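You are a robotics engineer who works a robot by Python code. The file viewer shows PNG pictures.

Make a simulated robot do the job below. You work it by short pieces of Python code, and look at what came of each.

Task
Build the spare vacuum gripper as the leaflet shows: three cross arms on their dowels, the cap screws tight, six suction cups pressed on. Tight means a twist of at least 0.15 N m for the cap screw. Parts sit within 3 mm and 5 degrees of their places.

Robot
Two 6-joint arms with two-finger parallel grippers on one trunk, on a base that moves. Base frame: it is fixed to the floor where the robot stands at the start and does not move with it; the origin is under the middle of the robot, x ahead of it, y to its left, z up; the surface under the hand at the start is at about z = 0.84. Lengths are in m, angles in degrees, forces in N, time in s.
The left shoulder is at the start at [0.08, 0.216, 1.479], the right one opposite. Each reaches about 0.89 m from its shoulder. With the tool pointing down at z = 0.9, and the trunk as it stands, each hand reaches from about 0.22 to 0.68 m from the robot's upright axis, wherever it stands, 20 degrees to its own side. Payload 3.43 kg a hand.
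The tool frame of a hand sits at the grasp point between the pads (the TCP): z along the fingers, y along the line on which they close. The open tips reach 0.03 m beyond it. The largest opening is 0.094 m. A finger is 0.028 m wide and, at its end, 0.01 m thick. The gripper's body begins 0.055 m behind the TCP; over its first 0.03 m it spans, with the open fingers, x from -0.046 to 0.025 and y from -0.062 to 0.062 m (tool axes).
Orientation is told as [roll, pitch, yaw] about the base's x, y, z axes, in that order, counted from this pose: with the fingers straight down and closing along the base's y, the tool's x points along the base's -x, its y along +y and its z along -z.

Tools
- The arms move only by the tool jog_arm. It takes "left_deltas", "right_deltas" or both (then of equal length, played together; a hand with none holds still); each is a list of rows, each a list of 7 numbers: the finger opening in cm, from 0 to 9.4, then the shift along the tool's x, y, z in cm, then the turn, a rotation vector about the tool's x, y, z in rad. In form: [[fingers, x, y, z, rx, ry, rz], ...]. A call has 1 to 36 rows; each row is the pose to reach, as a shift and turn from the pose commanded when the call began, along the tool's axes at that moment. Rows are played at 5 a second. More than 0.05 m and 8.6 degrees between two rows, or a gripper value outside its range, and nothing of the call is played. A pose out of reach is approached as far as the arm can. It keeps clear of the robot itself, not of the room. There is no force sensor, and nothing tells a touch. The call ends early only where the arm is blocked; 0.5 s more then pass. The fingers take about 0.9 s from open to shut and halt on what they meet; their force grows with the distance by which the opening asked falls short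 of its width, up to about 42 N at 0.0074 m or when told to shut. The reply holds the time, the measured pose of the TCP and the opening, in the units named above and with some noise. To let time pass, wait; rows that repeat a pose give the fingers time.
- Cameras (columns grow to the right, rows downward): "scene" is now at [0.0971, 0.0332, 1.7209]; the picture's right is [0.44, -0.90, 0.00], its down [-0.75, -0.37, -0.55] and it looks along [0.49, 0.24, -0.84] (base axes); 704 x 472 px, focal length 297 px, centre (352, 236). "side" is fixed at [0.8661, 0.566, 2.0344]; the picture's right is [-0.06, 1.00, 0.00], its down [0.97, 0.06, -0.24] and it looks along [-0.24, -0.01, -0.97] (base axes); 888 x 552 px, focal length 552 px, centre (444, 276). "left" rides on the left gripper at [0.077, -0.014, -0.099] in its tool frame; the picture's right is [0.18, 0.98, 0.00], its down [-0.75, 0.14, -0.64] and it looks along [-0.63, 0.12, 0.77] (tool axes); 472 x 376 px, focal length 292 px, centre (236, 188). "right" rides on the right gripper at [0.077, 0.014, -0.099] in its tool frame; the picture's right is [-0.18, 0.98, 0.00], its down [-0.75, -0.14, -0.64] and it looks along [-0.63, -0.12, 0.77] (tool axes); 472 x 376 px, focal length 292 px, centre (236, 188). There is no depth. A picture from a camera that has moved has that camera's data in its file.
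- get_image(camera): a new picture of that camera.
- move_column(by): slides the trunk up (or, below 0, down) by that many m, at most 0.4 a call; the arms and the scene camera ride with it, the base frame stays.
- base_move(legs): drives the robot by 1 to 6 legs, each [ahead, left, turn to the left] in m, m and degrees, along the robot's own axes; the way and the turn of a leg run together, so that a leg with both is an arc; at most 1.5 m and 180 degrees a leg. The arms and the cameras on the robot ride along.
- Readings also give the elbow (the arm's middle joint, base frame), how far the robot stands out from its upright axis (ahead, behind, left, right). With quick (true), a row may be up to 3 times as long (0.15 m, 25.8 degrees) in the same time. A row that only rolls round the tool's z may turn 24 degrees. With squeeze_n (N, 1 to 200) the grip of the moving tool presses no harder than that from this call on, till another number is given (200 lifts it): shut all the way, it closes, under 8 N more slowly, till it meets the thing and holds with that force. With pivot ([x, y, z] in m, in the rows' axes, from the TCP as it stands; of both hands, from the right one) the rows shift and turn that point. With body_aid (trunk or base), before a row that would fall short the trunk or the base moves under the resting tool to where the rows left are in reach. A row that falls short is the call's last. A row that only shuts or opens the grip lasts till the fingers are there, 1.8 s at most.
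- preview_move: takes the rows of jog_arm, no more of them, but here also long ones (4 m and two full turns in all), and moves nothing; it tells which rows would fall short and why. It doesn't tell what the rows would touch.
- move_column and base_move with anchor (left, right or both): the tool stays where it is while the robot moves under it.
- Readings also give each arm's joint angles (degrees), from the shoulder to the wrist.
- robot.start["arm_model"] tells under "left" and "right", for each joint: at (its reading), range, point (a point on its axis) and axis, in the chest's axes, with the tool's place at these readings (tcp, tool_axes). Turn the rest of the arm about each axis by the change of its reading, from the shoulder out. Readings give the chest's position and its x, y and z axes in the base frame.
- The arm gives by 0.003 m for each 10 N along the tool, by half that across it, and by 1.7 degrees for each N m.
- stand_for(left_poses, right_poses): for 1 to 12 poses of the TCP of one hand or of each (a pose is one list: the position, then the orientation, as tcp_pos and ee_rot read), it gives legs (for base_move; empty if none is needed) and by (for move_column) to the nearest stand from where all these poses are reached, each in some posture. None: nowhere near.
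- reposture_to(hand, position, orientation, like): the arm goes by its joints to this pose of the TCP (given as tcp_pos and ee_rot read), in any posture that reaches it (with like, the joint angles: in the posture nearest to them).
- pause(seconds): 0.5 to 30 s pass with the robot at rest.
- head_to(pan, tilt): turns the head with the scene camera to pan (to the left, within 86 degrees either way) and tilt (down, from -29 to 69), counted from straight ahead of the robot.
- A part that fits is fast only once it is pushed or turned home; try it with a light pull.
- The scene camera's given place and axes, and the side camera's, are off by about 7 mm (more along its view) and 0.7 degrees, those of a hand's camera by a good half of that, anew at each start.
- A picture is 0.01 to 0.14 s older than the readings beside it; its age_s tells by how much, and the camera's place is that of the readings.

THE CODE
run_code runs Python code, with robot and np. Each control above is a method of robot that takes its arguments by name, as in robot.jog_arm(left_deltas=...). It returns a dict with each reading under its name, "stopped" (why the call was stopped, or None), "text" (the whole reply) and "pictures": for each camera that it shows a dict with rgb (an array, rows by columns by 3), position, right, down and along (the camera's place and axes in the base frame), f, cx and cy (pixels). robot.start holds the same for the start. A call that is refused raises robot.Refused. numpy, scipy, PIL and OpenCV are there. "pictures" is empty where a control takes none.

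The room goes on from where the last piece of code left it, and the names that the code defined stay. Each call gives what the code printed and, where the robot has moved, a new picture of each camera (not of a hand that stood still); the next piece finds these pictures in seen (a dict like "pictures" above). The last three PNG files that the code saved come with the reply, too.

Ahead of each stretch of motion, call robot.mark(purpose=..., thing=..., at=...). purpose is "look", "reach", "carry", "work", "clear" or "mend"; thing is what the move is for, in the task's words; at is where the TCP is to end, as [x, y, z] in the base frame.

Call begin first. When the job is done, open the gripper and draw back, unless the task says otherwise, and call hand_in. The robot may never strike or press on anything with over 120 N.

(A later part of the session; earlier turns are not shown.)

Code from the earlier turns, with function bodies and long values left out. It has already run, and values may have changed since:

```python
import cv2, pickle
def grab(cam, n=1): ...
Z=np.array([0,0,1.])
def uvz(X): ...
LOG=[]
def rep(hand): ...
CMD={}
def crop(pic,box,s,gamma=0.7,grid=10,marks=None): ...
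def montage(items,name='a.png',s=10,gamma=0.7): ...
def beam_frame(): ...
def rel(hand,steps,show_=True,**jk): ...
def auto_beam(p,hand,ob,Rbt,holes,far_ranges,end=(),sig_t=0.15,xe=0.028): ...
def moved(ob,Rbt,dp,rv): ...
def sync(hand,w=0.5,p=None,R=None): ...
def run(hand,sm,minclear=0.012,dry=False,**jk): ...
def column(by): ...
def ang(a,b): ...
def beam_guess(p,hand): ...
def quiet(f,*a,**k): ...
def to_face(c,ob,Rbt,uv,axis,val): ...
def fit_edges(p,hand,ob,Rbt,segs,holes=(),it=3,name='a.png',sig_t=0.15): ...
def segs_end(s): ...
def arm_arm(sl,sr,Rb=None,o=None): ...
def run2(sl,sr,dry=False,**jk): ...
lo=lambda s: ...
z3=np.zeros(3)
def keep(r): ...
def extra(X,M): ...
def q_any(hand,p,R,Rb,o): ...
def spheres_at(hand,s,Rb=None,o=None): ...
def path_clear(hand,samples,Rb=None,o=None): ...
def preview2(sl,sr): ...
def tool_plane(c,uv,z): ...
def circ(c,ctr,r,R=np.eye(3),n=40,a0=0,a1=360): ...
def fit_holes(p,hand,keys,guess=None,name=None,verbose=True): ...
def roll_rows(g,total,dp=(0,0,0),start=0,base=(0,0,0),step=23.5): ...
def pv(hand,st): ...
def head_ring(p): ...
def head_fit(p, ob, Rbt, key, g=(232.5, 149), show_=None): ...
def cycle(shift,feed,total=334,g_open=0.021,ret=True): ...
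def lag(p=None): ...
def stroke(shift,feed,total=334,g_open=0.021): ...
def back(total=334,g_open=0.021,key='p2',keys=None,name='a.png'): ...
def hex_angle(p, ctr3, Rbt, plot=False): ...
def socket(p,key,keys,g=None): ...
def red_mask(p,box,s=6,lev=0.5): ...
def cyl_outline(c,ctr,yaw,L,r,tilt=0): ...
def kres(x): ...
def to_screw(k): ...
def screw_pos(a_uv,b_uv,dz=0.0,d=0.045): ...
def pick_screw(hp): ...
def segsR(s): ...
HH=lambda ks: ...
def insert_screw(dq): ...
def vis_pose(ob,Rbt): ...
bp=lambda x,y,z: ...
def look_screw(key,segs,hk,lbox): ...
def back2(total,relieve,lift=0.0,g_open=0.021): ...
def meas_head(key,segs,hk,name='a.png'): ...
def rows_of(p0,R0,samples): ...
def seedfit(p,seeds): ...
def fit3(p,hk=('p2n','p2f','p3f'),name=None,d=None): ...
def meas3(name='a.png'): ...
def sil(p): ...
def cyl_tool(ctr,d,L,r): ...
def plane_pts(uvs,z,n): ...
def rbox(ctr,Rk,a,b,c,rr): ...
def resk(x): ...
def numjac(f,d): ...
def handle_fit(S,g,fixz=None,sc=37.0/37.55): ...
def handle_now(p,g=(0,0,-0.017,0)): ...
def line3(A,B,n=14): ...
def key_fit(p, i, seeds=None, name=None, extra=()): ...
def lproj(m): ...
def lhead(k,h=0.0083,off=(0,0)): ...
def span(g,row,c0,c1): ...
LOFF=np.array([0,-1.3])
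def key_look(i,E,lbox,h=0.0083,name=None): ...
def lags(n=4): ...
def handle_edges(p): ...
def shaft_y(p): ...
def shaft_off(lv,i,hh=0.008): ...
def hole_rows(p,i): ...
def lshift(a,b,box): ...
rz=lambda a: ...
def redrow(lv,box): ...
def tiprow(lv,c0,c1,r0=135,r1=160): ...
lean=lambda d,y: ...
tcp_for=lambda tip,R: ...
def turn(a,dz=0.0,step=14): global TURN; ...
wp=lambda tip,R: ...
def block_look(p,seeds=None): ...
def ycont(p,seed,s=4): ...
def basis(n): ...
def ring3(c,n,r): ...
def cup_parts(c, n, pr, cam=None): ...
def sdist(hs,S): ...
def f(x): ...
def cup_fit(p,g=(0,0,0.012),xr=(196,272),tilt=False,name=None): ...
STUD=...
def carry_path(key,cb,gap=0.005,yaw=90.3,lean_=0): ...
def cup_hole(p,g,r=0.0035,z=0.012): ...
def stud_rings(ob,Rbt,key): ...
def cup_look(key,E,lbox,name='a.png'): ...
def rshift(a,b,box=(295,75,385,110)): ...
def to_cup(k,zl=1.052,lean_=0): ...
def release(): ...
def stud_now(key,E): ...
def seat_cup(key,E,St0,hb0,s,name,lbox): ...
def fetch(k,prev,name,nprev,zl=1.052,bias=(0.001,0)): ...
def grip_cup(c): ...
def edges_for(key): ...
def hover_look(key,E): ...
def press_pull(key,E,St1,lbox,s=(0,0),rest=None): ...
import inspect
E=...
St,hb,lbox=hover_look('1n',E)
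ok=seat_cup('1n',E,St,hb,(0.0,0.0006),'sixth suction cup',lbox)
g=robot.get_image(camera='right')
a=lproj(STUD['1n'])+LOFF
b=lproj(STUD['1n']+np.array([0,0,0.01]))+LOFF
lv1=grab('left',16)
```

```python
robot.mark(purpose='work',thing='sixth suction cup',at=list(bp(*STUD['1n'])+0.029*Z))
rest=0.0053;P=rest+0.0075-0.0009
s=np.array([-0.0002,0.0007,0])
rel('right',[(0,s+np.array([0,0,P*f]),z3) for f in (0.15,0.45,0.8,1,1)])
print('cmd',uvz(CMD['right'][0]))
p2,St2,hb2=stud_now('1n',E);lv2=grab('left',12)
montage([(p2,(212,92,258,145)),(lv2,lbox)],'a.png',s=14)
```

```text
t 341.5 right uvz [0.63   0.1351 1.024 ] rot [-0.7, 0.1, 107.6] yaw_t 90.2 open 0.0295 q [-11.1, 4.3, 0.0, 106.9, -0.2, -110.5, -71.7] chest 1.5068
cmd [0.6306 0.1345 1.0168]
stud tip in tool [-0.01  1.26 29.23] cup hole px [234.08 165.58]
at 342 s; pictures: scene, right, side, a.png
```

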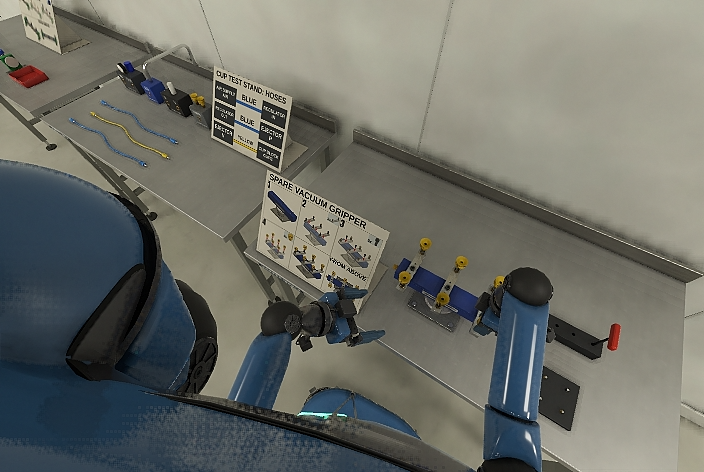

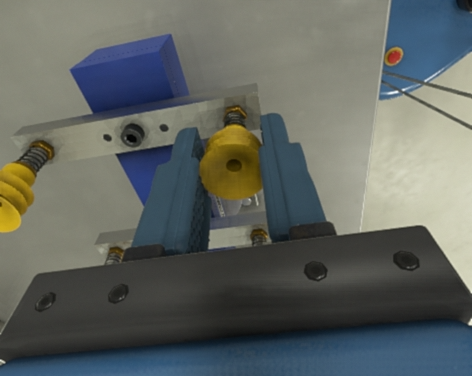

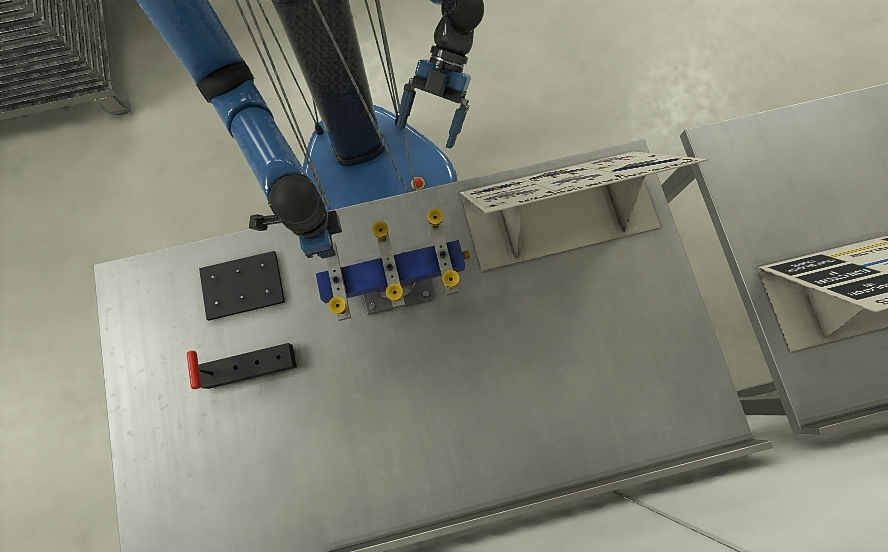

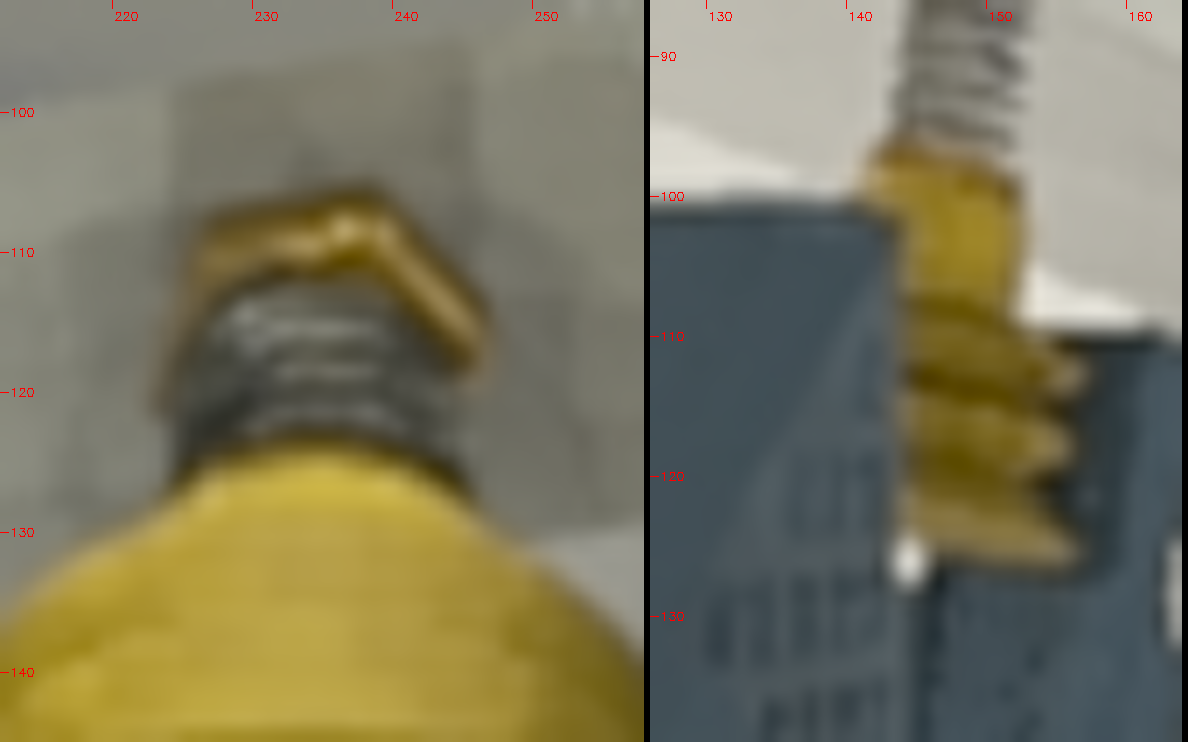

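```python
B=0.0095
rel('right',[(0,np.array([0,0,-B*f]),z3) for f in (0.4,0.8,1,1)])
print('cmd',uvz(CMD['right'][0]))
p3,St3,hb3=stud_now('1n',E);lv3=grab('left',12)
print('nut shift',rshift(p2,p3,(220,102,250,118)))
montage([(p3,(212,92,258,145)),(lv3,lbox)],'a.png',s=14)
```

```text
t 342.5 right uvz [0.6299 0.1347 1.0264] rot [0.0, -0.2, 107.7] yaw_t 90.3 open 0.0295 q [-10.9, 4.5, 0.0, 107.3, 0.2, -111.8, -71.8] chest 1.5054
cmd [0.6306 0.1345 1.0263]
stud tip in tool [-0.14  0.71 32.48] cup hole px [234.08 165.58]
nut shift (np.float64(-1.5), np.float64(-2.0), 0.942)
at 343 s; pictures: scene, right, side, a.png
```

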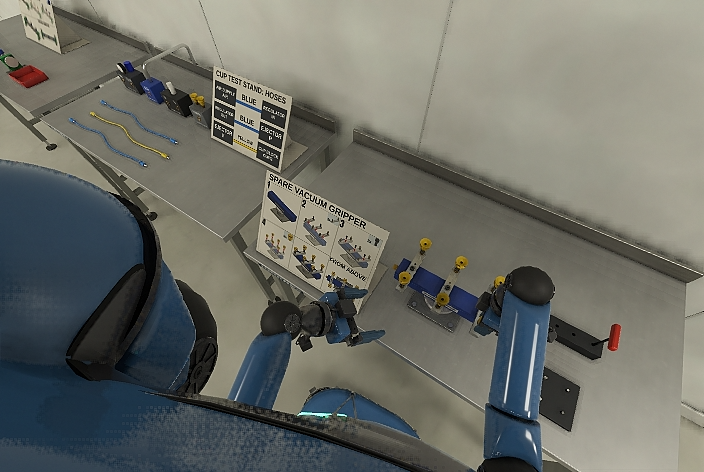

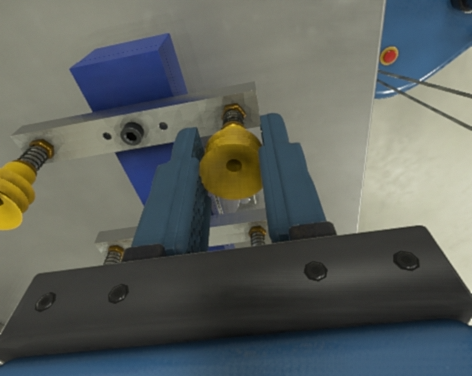

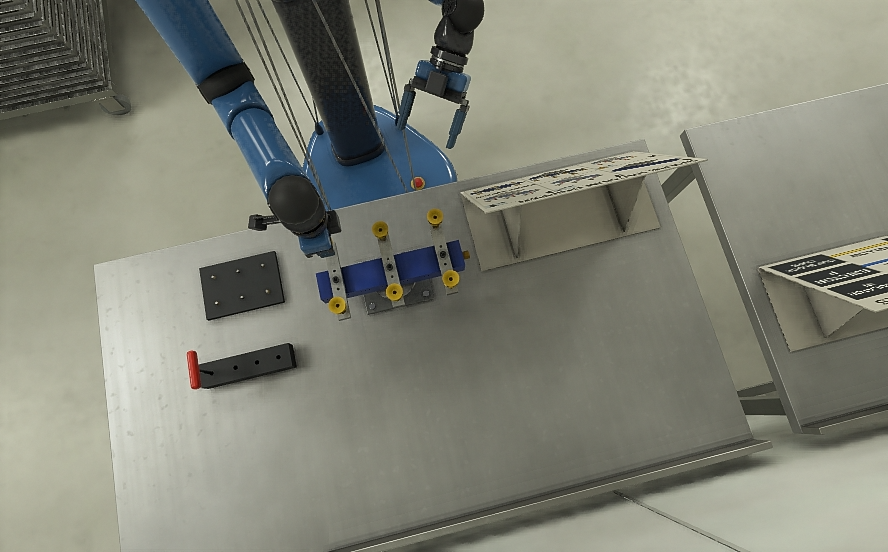

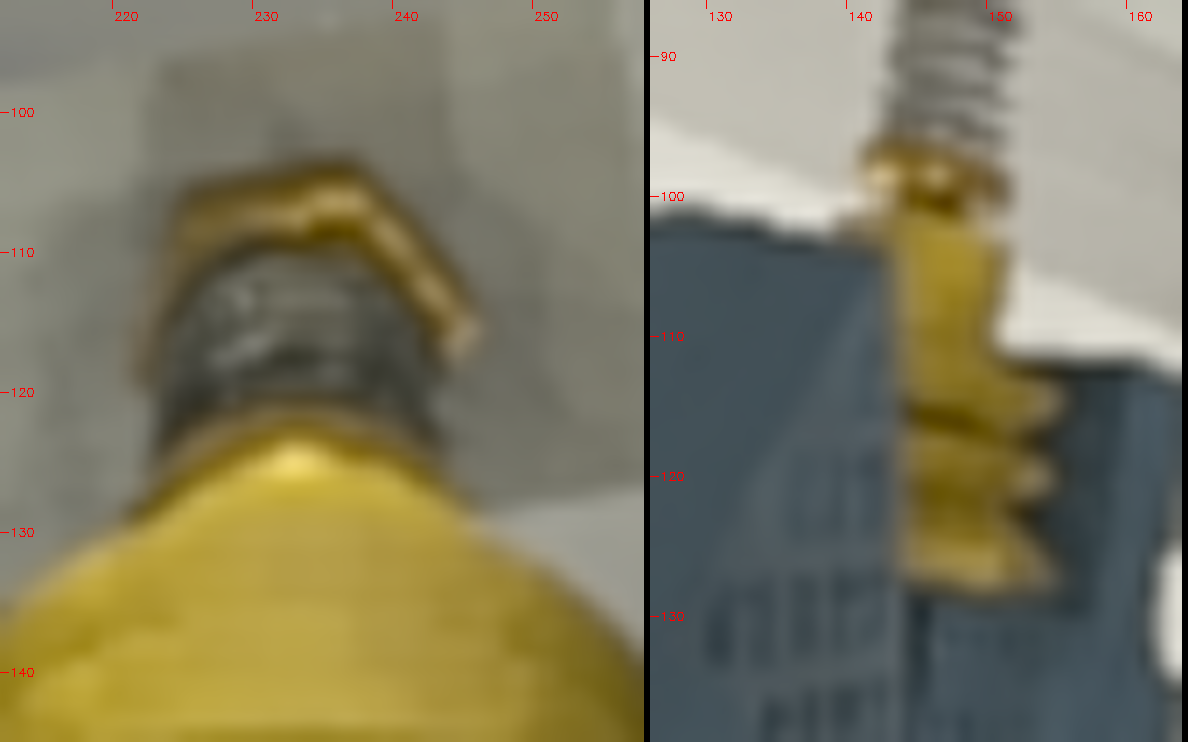

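```python
robot.mark(purpose='mend',thing='sixth suction cup',at=list(bp(*STUD['1n'])+0.029*Z))
P=0.0023+0.0097
s=np.array([0,0.0003,0])
rel('right',[(0,s+np.array([0,0,P*f]),z3) for f in (0.25,0.6,0.9,1,1)])
print('cmd',uvz(CMD['right'][0]))
p4,St4,hb4=stud_now('1n',E);lv4=grab('left',12)
print('nut shift vs first press',rshift(p2,p4,(220,102,250,118)),'cup shift in left view',lshift(lv2,lv4,(145,108,158,128)),'spring',lshift(lv2,lv4,(140,72,156,95)))
montage([(p4,(212,92,258,145)),(lv4,lbox)],'a.png',s=14)
```

```text
t 343.6 right uvz [0.629  0.1352 1.0236] rot [-0.4, -0.3, 107.5] yaw_t 90.1 open 0.0295 q [-10.7, 4.3, 0.0, 106.7, 0.3, -110.7, -72.0] chest 1.5058
cmd [0.6303 0.1345 1.0143]
stud tip in tool [-0.36  0.96 29.06] cup hole px [234.09 165.58]
nut shift vs first press (np.float64(-0.875), np.float64(0.625), 0.925) cup shift in left view (np.float64(-0.666666666666667), np.float64(-0.5), 0.9638473987579346) spring (np.float64(-0.33333333333333304), np.float64(0.0), 0.9874653816223145)
at 344 s; pictures: scene, right, side, a.png
```

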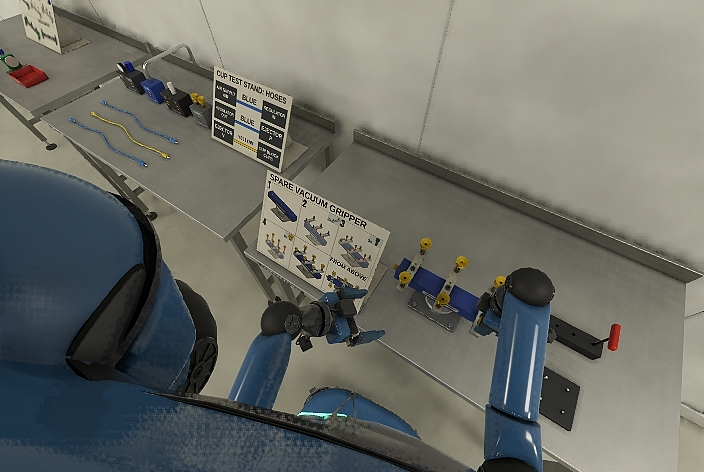

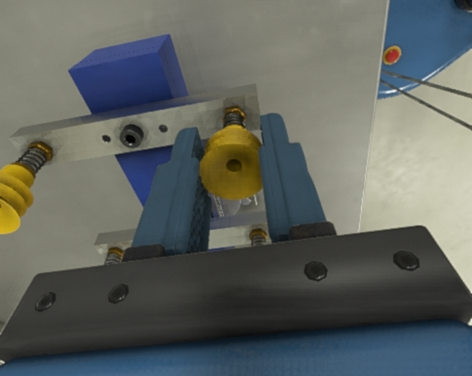

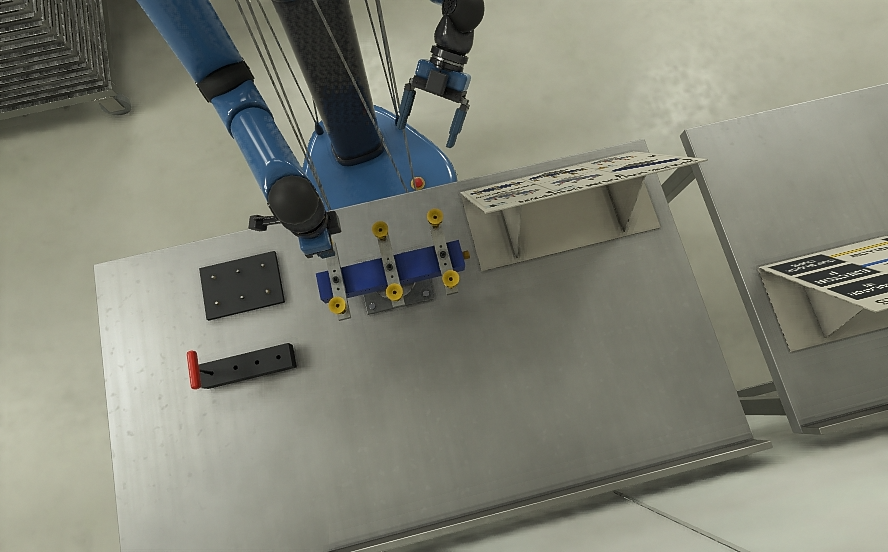

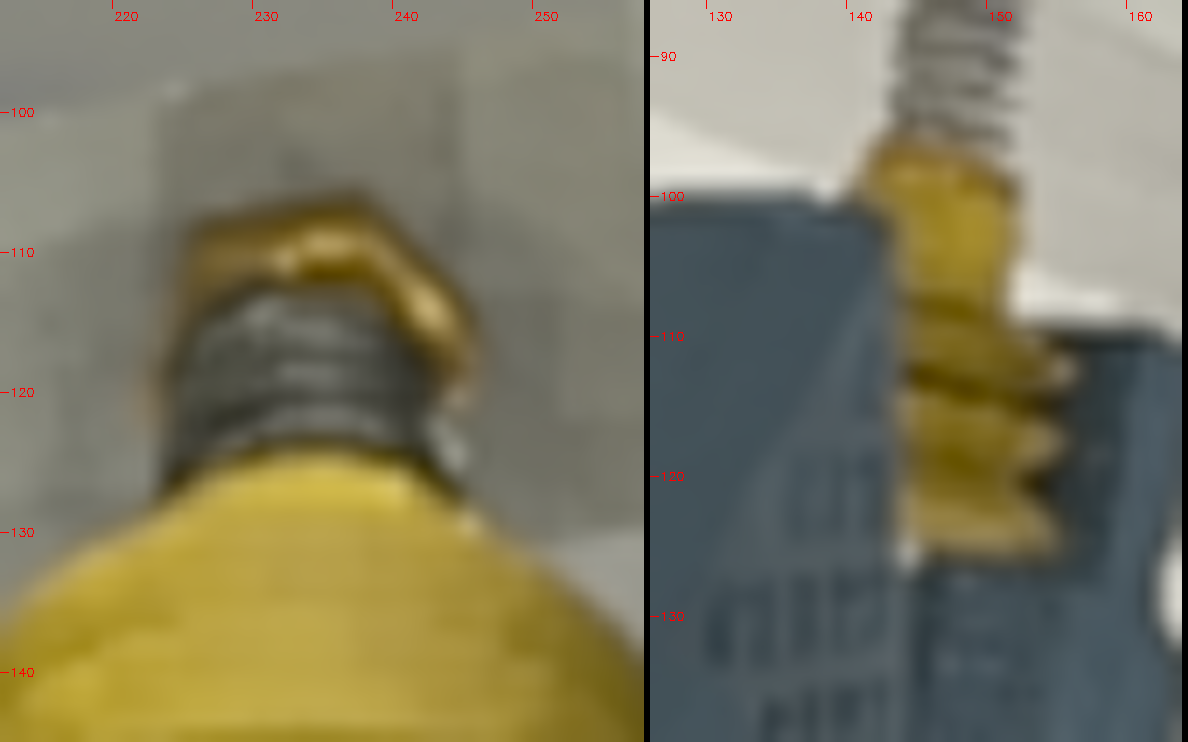

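```python
robot.mark(purpose='work',thing='sixth suction cup',at=list(bp(*STUD['1n'])+0.031*Z))
B=0.0093+0.0020
rel('right',[(0,np.array([0,0,-B*f]),z3) for f in (0.35,0.68,0.88,1,1)])
print('cmd',uvz(CMD['right'][0]))
p5,St5,hb5=stud_now('1n',E);lv5=grab('left',12)
print('nut shift vs press',rshift(p4,p5,(220,102,250,118)),'cup shift in left view',lshift(lv4,lv5,(145,108,158,128)),'spring',lshift(lv4,lv5,(140,72,156,95)))
montage([(p5,(212,92,258,145)),(lv5,lbox)],'a.png',s=14)
```

```text
t 344.9 right uvz [0.6307 0.134  1.0259] rot [0.1, -0.2, 107.6] yaw_t 90.2 open 0.0295 q [-10.8, 4.5, 0.0, 107.3, 0.2, -111.7, -71.8] chest 1.5064
cmd [0.6303 0.1345 1.0256]
stud tip in tool [-0.39  0.91 31.71] cup hole px [234.08 165.58]
nut shift vs press (np.float64(-0.25), np.float64(-1.625), 0.941) cup shift in left view (np.float64(-1.0), np.float64(1.666666666666666), 0.9215497970581055) spring (np.float64(-0.833333333333333), np.float64(-0.16666666666666607), 0.976274311542511)
at 345 s; pictures: scene, side, a.png
```

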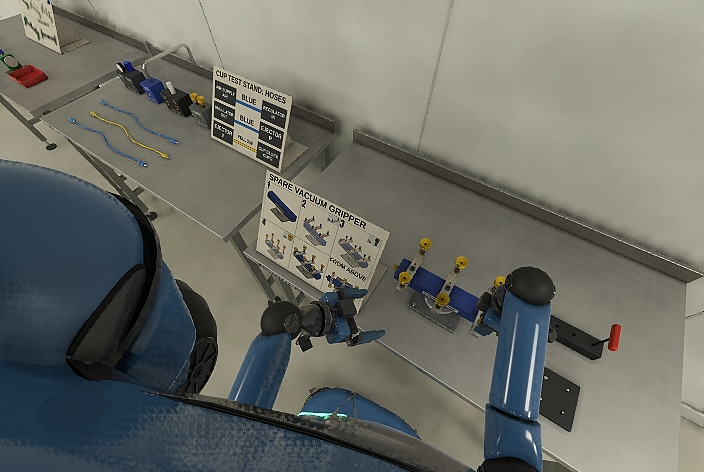

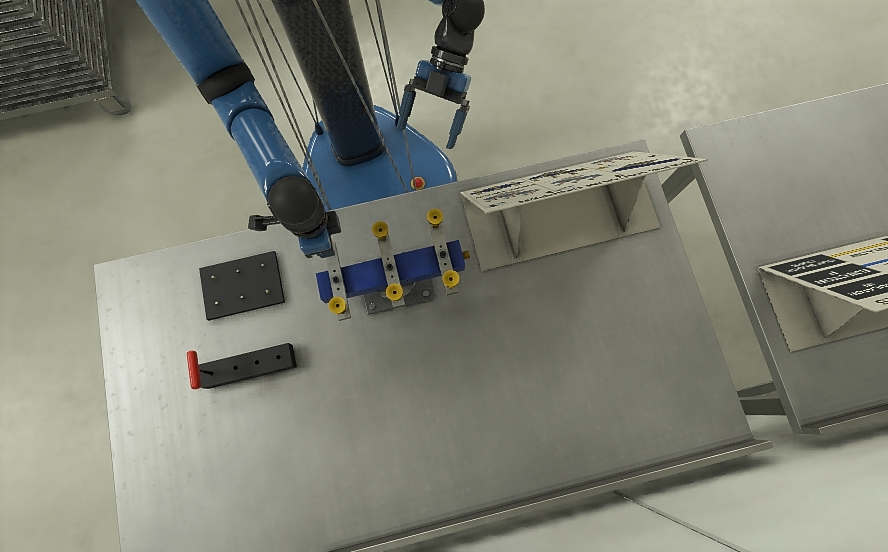

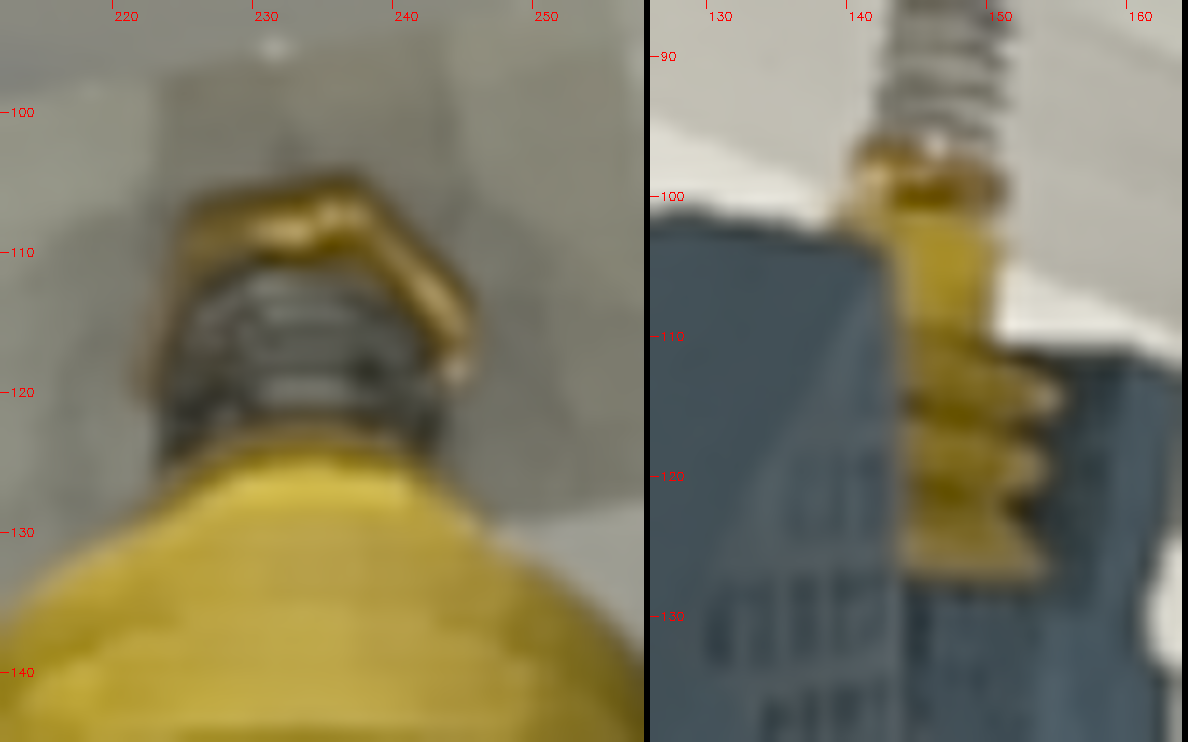

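```python
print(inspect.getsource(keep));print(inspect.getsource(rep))
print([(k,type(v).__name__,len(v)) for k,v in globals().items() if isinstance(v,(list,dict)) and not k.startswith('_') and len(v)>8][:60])
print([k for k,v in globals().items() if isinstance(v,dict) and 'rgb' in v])
lv=grab('left',16)
from PIL import Image
Image.fromarray(cv2.resize(np.clip(lv['rgb'],0,255).astype(np.uint8)[::-1,::-1],None,fx=3,fy=3,interpolation=cv2.INTER_CUBIC)).save('b.png')
for k in STUD: print(k,lproj(STUD[k])+LOFF)
```

```text
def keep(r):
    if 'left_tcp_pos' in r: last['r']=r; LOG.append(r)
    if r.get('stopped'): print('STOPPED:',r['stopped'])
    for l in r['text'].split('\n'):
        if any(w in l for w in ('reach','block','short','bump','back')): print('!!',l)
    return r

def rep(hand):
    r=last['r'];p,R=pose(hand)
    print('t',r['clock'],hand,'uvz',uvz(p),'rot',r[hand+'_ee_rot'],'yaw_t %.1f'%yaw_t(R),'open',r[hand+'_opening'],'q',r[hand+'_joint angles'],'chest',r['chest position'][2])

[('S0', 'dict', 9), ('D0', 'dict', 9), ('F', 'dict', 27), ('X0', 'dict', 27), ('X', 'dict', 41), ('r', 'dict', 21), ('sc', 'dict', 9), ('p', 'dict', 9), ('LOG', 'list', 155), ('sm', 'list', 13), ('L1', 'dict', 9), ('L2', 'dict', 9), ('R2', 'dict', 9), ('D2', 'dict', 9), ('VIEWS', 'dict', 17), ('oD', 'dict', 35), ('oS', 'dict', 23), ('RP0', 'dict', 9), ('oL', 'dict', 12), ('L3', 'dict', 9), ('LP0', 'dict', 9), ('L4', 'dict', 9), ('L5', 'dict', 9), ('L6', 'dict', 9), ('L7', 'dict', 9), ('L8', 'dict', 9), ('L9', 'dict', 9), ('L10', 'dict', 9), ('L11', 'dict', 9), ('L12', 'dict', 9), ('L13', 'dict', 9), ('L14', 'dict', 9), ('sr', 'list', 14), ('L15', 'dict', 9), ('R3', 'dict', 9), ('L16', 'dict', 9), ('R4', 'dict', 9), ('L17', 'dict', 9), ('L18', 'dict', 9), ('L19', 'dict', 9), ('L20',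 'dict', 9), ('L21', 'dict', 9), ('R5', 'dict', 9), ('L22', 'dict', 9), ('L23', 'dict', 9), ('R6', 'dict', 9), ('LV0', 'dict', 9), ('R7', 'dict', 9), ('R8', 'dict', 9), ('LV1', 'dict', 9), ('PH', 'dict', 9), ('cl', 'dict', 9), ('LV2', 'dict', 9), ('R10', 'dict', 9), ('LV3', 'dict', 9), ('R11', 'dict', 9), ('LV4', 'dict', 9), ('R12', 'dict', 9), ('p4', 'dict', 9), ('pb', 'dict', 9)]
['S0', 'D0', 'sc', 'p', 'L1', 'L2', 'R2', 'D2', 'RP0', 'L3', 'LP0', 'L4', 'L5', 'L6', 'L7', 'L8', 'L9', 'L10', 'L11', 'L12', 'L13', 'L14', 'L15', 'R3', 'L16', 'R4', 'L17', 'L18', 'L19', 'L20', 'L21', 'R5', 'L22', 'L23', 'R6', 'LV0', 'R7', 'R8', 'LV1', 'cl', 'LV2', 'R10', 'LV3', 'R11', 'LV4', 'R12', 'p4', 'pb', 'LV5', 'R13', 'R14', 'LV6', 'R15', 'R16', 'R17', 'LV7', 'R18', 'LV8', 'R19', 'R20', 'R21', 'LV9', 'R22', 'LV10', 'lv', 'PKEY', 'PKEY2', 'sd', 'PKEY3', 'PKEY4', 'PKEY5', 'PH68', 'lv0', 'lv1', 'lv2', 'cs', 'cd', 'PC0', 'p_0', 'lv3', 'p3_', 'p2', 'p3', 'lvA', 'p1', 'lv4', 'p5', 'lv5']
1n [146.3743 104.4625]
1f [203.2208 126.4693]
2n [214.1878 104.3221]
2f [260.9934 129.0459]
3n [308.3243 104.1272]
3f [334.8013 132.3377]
at 345 s; pictures: b.png
```

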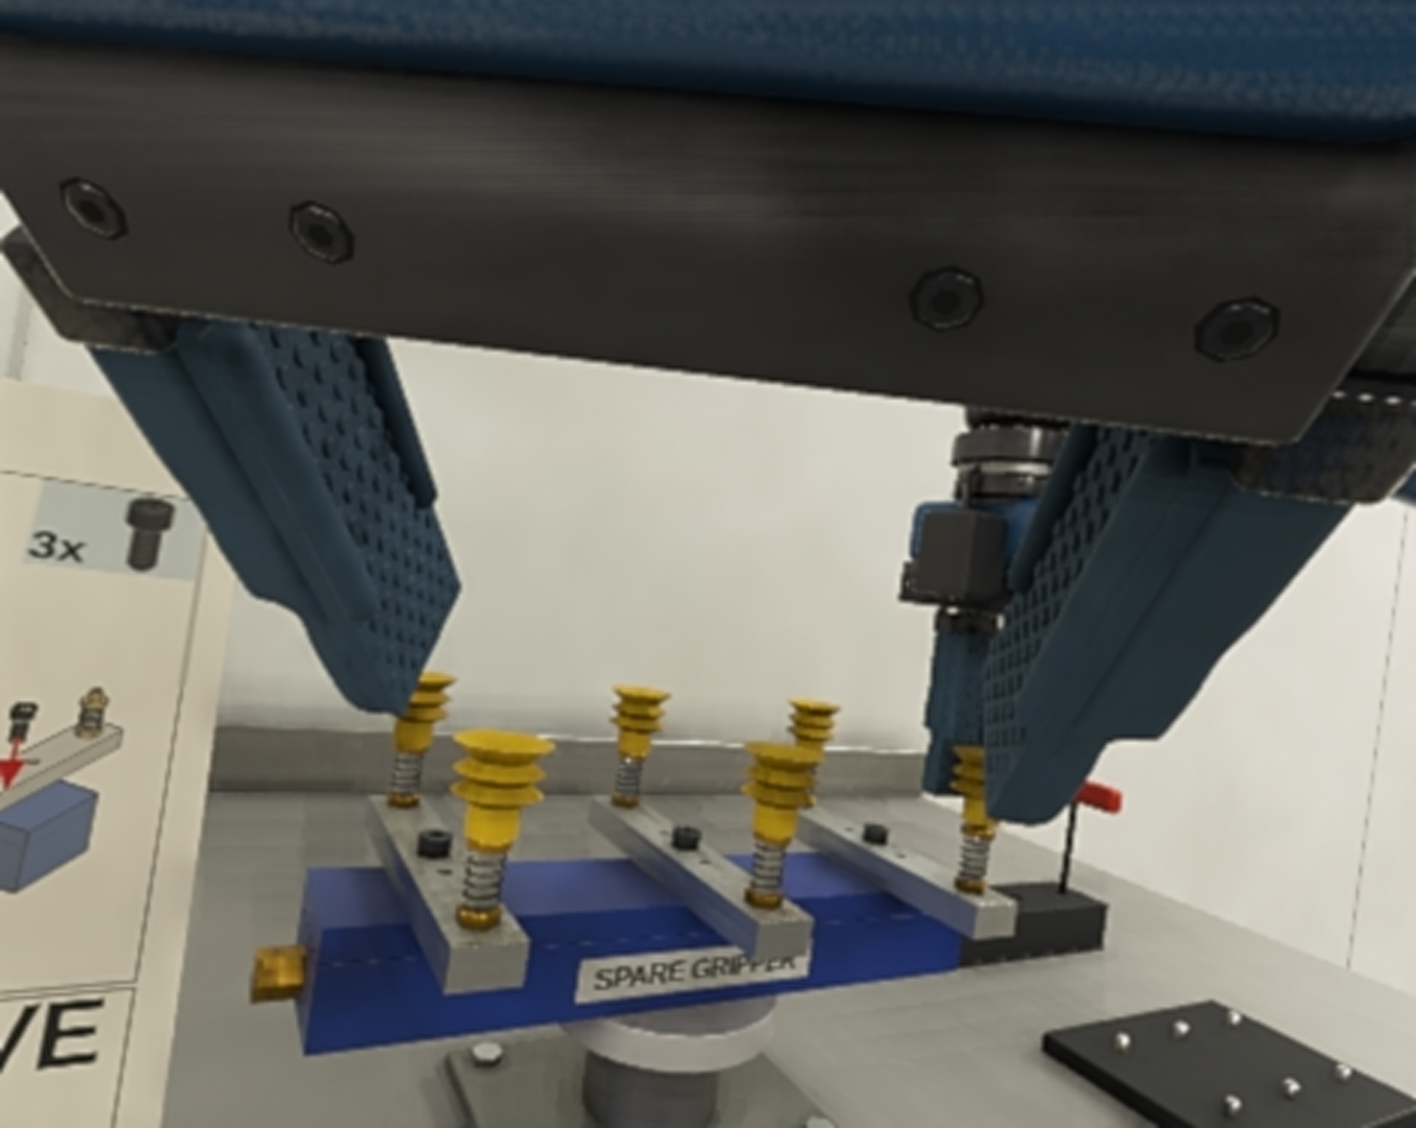

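```python
for r_ in LOG[-52:]:
    print(r_['clock'],np.round(uvz(np.array(r_['right_tcp_pos'])),4),r_['right_ee_rot'],r_['right_opening'],r_['chest position'][2])
montage([(lv,(292,76,326,136)),(lv,(198,80,232,140)),(lv,(129,78,163,138)),(lv4,(129,78,163,138))],'a.png',s=10)
```

```text
263.4 [ 0.8066 -0.1628  0.969 ] [0.3, -2.3, 17.4] 0.0196 1.5065
265.0 [ 0.8067 -0.164   0.9404] [0.4, -2.5, 17.4] 0.0196 1.5065
265.7 [ 0.806  -0.1645  0.9387] [0.4, -2.4, 17.4] 0.034 1.5065
269.7 [ 0.656  -0.1419  0.9285] [-0.2, -0.1, 107.8] 0.0452 1.5065
271.2 [ 0.6538 -0.1395  0.8869] [-0.2, -0.1, 107.8] 0.0404 1.5065
272.1 [ 0.6565 -0.1416  0.8889] [-0.2, -0.1, 107.8] 0.0293 1.5065
276.0 [0.76   0.3541 1.033 ] [-0.2, 0.1, 107.7] 0.0295 1.5065
277.2 [0.7593 0.3551 1.0273] [-0.2, 0.1, 107.7] 0.0295 1.5065
278.3 [0.7585 0.3554 1.0243] [-0.5, 0.0, 107.7] 0.0295 1.5055
279.0 [0.7585 0.3554 1.0243] [-0.6, 0.0, 107.7] 0.0295 1.5069
280.1 [0.7585 0.3554 1.0243] [-0.5, 0.1, 107.8] 0.0295 1.5053
281.1 [0.7569 0.3554 1.025 ] [-0.5, 0.1, 107.8] 0.0424 1.5067
285.1 [ 0.5936 -0.1406  0.8882] [-0.1, 0.0, 107.8] 0.0414 1.5066
286.0 [ 0.5954 -0.1411  0.8886] [-0.2, 0.0, 107.8] 0.0296 1.5066
289.9 [0.6306 0.3528 1.0363] [-0.1, 0.0, 107.8] 0.0294 1.5066
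291.2 [0.6303 0.3554 1.0254] [-0.1, 0.0, 107.8] 0.0294 1.5061
292.2 [0.6295 0.3531 1.023 ] [-0.1, -0.1, 107.8] 0.0294 1.5075
293.1 [0.6298 0.3531 1.0231] [0.2, 0.1, 107.8] 0.0294 1.5059
293.9 [0.6317 0.3536 1.0241] [0.0, -0.2, 107.8] 0.0423 1.5061
297.6 [ 0.6566 -0.087   0.8894] [0.0, 0.1, 107.3] 0.0414 1.5061
298.5 [ 0.6571 -0.0857  0.8874] [0.0, 0.2, 107.3] 0.03 1.5061
301.9 [0.7584 0.246  1.0356] [0.0, 0.2, 107.3] 0.0293 1.5061
302.9 [0.7585 0.2453 1.0251] [0.0, 0.2, 107.3] 0.0293 1.5061
304.0 [0.7582 0.2452 1.0221] [0.0, 0.0, 107.3] 0.0293 1.5067
304.9 [0.7583 0.2452 1.0221] [0.2, -0.1, 107.4] 0.0293 1.5059
306.0 [0.7585 0.2438 1.0248] [0.2, -0.1, 107.8] 0.0425 1.5055
309.5 [ 0.5961 -0.0853  0.8879] [-0.3, -0.1, 107.4] 0.0417 1.5055
310.4 [ 0.5951 -0.0864  0.8884] [-0.3, -0.1, 107.4] 0.0298 1.5055
313.7 [0.6285 0.2463 1.0354] [0.0, 0.1, 107.8] 0.0294 1.5055
314.7 [0.6332 0.2459 1.0327] [0.1, 0.1, 107.9] 0.0294 1.5055
315.6 [0.6318 0.2449 1.0314] [0.1, 0.0, 107.9] 0.0294 1.5055
316.7 [0.6311 0.2454 1.0247] [0.2, 0.1, 107.9] 0.0294 1.5055
317.8 [0.6309 0.2449 1.0229] [-0.4, -0.1, 107.8] 0.0294 1.5061
318.7 [0.6311 0.2448 1.023 ] [-0.3, 0.0, 107.8] 0.0294 1.506
319.7 [0.6296 0.2483 1.0235] [0.0, 0.3, 107.8] 0.0425 1.506
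322.8 [ 0.656  -0.031   0.8887] [0.2, 0.2, 107.9] 0.0418 1.506
323.7 [ 0.6556 -0.0305  0.8875] [0.2, 0.2, 107.9] 0.0296 1.506
326.4 [0.7602 0.1324 1.0336] [0.2, 0.2, 107.9] 0.0297 1.506
327.3 [0.7583 0.1353 1.0351] [0.2, 0.2, 107.9] 0.0297 1.506
328.6 [0.7597 0.1359 1.0281] [0.1, 0.2, 107.9] 0.0297 1.5062
329.4 [0.7583 0.1363 1.0257] [0.1, 0.2, 107.9] 0.0297 1.5062
330.5 [0.7584 0.1364 1.0239] [-0.1, -0.1, 107.9] 0.0297 1.5056
331.4 [0.7586 0.1363 1.024 ] [0.0, 0.0, 107.9] 0.0297 1.5058
332.4 [0.7592 0.136  1.025 ] [0.0, 0.1, 107.6] 0.0423 1.5068
335.5 [ 0.5975 -0.029   0.888 ] [0.0, 0.2, 107.7] 0.0417 1.5068
336.4 [ 0.5971 -0.0294  0.8869] [0.0, 0.2, 107.7] 0.0296 1.5068
339.1 [0.6311 0.1342 1.0343] [0.2, 0.0, 107.6] 0.0295 1.5068
340.4 [0.6308 0.1343 1.0296] [0.1, 0.0, 107.6] 0.0295 1.5069
341.5 [0.63   0.1351 1.024 ] [-0.7, 0.1, 107.6] 0.0295 1.5068
342.5 [0.6299 0.1347 1.0264] [0.0, -0.2, 107.7] 0.0295 1.5054
343.6 [0.629  0.1352 1.0236] [-0.4, -0.3, 107.5] 0.0295 1.5058
344.9 [0.6307 0.134  1.0259] [0.1, -0.2, 107.6] 0.0295 1.5064
at 345 s; pictures: a.png
```

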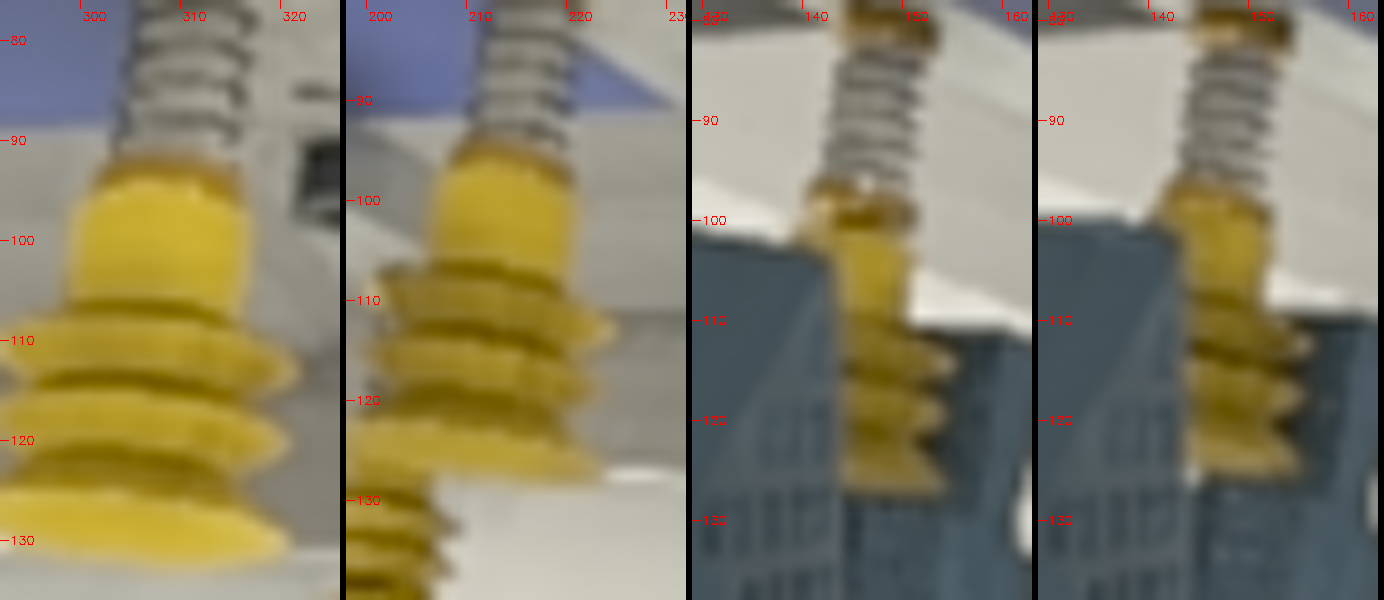

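```python
robot.mark(purpose='mend',thing='sixth suction cup',at=list(bp(*STUD['1n'])+0.029*Z))
P=1.0256-1.0100
s=np.array([0.0002,-0.0002,0])
rel('right',[(0,s+np.array([0,0,P*f]),z3) for f in (0.25,0.55,0.82,1,1)])
print('cmd',uvz(CMD['right'][0]))
p6,St6,hb6=stud_now('1n',E);lv6=grab('left',12)
print('nut shift vs 2nd press',rshift(p4,p6,(220,102,250,118)),'cup shift in left view',lshift(lv4,lv6,(145,108,158,128)),'spring',lshift(lv4,lv6,(140,72,156,95)))
montage([(p6,(212,92,258,145)),(lv6,lbox)],'a.png',s=14)
```

```text
t 346.0 right uvz [0.6296 0.1331 1.0233] rot [-0.7, -0.2, 107.6] yaw_t 90.2 open 0.0295 q [-10.6, 4.4, 0.0, 106.6, 0.2, -110.4, -72.1] chest 1.5078
cmd [0.6305 0.1343 1.01  ]
stud tip in tool [-0.45  1.01 28.9 ] cup hole px [234.08 165.58]
nut shift vs 2nd press (np.float64(0.375), np.float64(0.25), 0.952) cup shift in left view (np.float64(0.5), np.float64(-0.16666666666666607), 0.9451409578323364) spring (np.float64(0.5), np.float64(-0.16666666666666607), 0.9766449332237244)
at 346 s; pictures: scene, left, side, a.png
```

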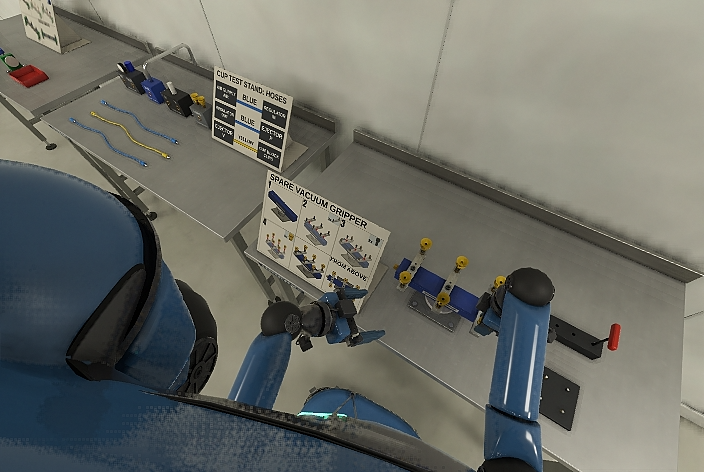

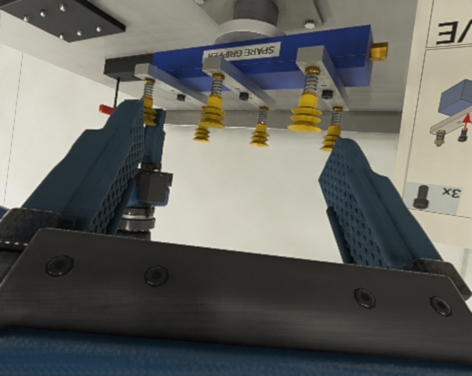

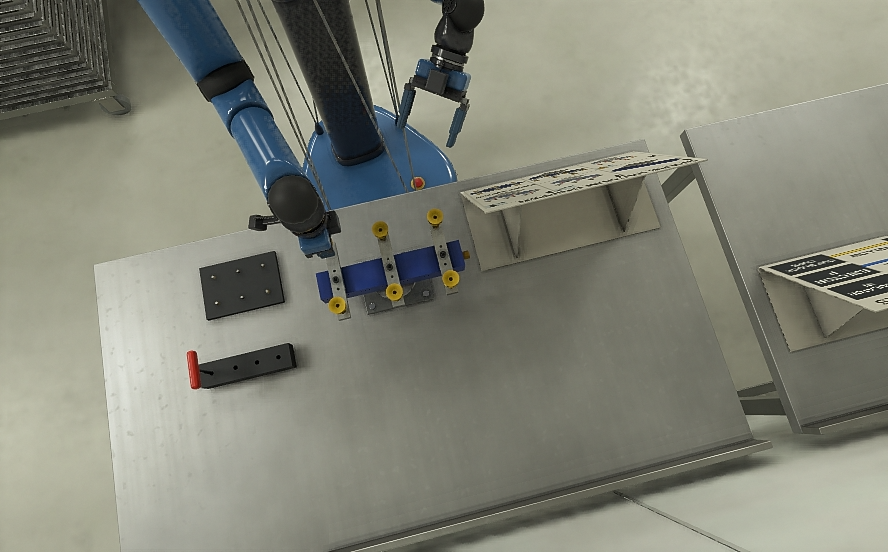

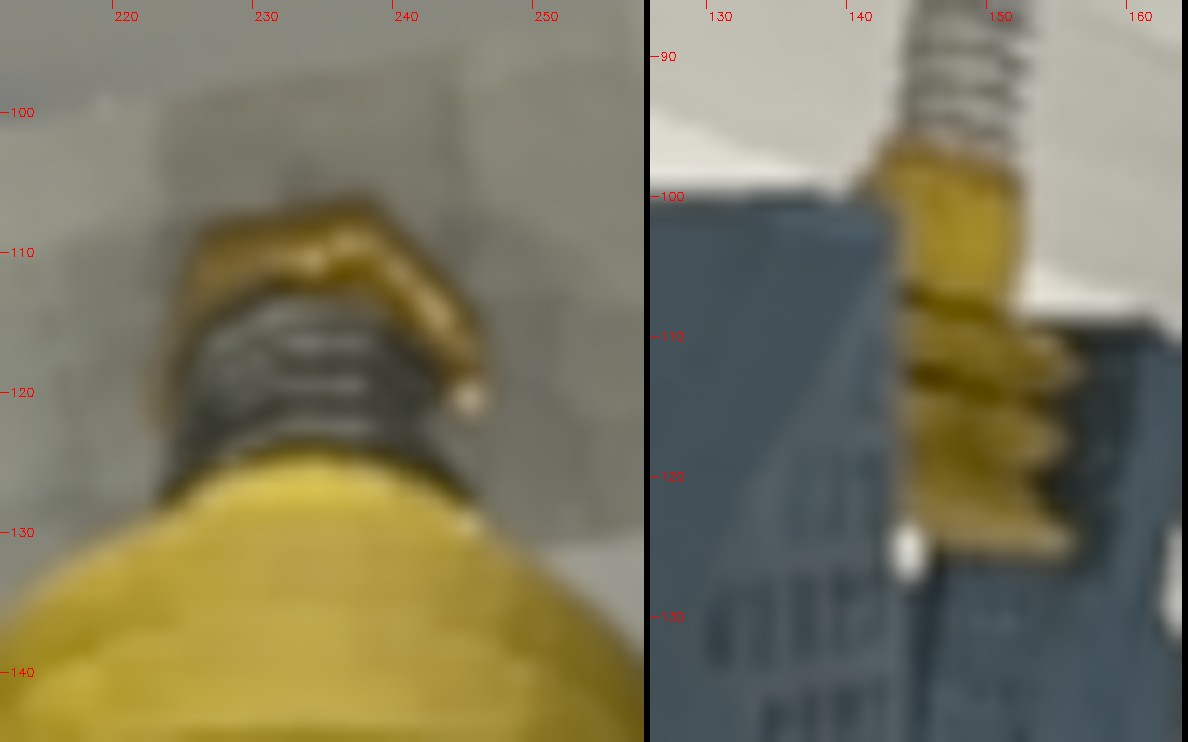

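```python
robot.mark(purpose='work',thing='sixth suction cup',at=list(bp(*STUD['1n'])+0.031*Z))
B=0.0133+0.0020
rel('right',[(0,np.array([0,0,-B*f]),z3) for f in (0.35,0.7,0.9,1,1)])
print('cmd',uvz(CMD['right'][0]))
p7,St7,hb7=stud_now('1n',E);lv7=grab('left',12)
print('nut shift vs press',rshift(p6,p7,(220,102,250,118)),'cup shift in left view',lshift(lv6,lv7,(145,108,158,128)),'spring',lshift(lv6,lv7,(140,72,156,95)))
montage([(p7,(212,92,258,145)),(lv7,lbox)],'a.png',s=14)
```

```text
t 347.3 right uvz [0.6316 0.1334 1.0255] rot [-0.1, 0.0, 107.5] yaw_t 90.1 open 0.0295 q [-10.9, 4.6, 0.0, 107.2, 0.0, -111.6, -71.8] chest 1.5055
cmd [0.6305 0.1343 1.0253]
stud tip in tool [-0.48  0.94 32.15] cup hole px [234.08 165.58]
nut shift vs press (np.float64(-0.625), np.float64(-2.125), 0.956) cup shift in left view (np.float64(-1.0), np.float64(2.0), 0.8832327127456665) spring (np.float64(-0.666666666666667), np.float64(-0.16666666666666607), 0.9717820286750793)
at 347 s; pictures: scene, right, side, a.png
```

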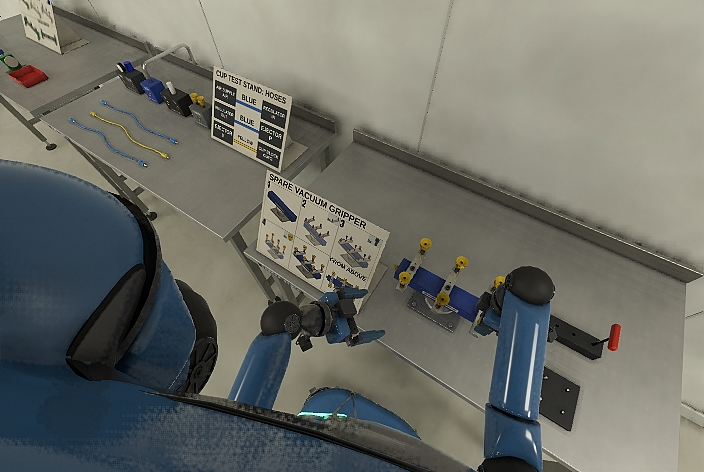

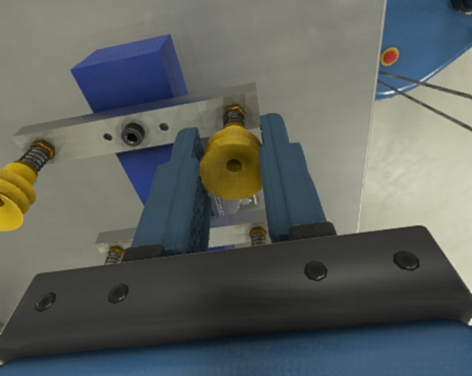

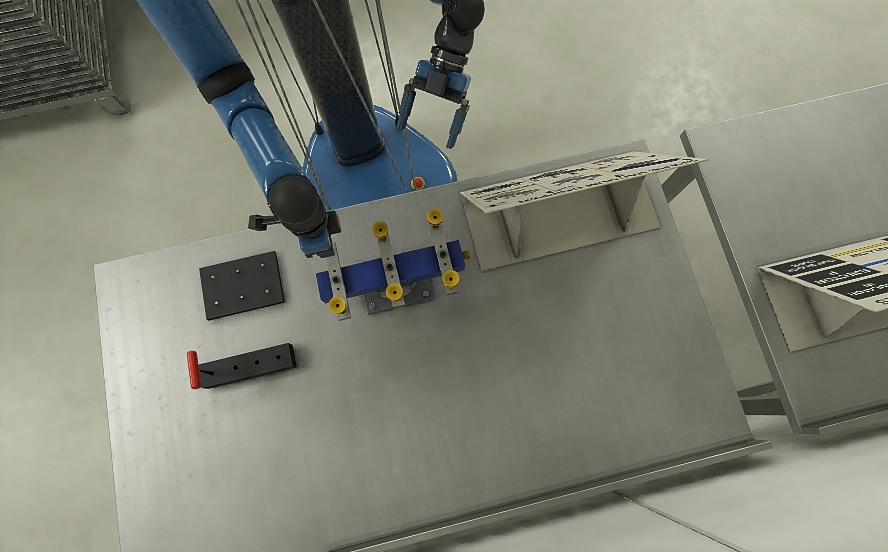

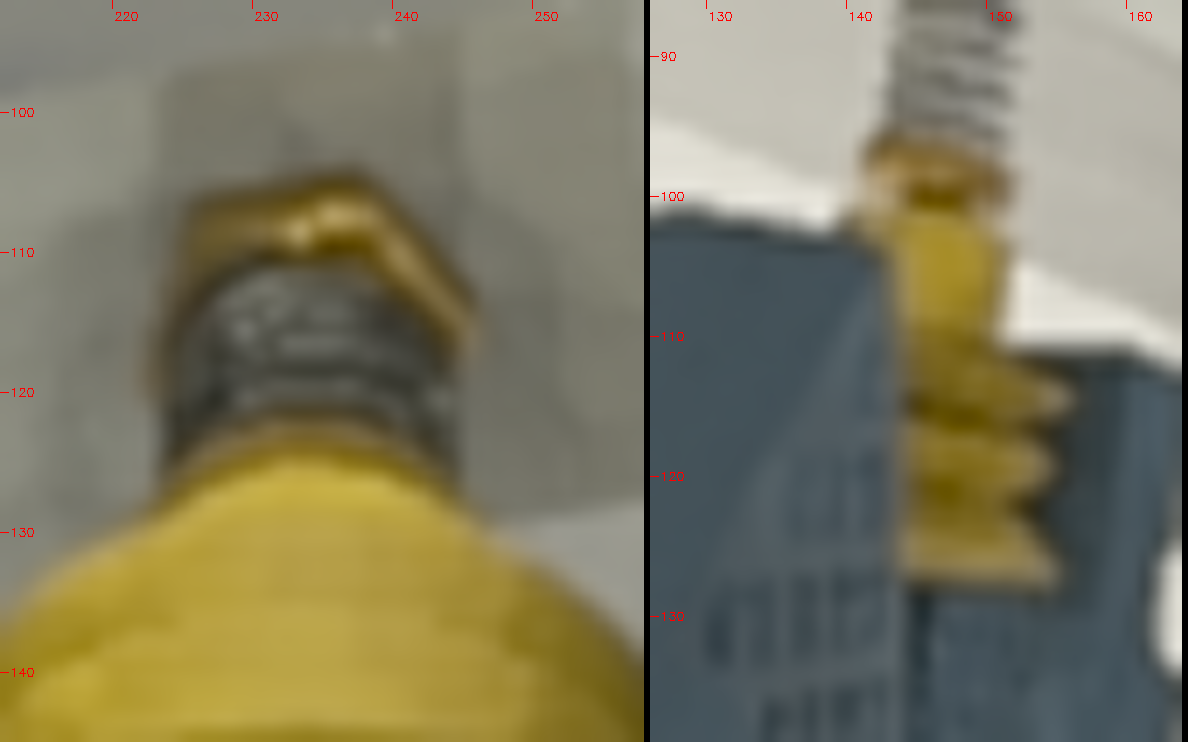

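```python
robot.mark(purpose='mend',thing='sixth suction cup',at=list(bp(*STUD['1n'])+0.039*Z))
B=0.0078
rel('right',[(0,np.array([0,0,-B*f]),z3) for f in (0.35,0.75,1,1)])
print('cmd',uvz(CMD['right'][0]))
St,hb,lbox=hover_look('1n',E)
```

```text
t 348.4 right uvz [0.6307 0.1319 1.0329] rot [-0.1, 0.0, 107.5] yaw_t 90.1 open 0.0295 q [-10.6, 4.6, 0.0, 108.5, 0.0, -113.1, -72.1] chest 1.5055
cmd [0.6305 0.1343 1.0331]
shift vs readings mm [-0.35  0.6  -0.5 ] deg [-0.1  -0.09 -0.03]
  res [[0.07, -0.08], [-0.28, -0.08], [0.18, 0.04, -0.09], [-0.09, 0.09, 0.64], [0.42, 0.34, 0.3], [0.19, 0.26, 0.23]]
stud tip in tool [-3.1241 -0.104  39.6158] minus cup [-2.7649 -0.4512  2.4494] [-0.0029  0.0001 -1.    ] [234.08 165.59]
at 348 s; pictures: scene, right, side, c.png, a.png
```

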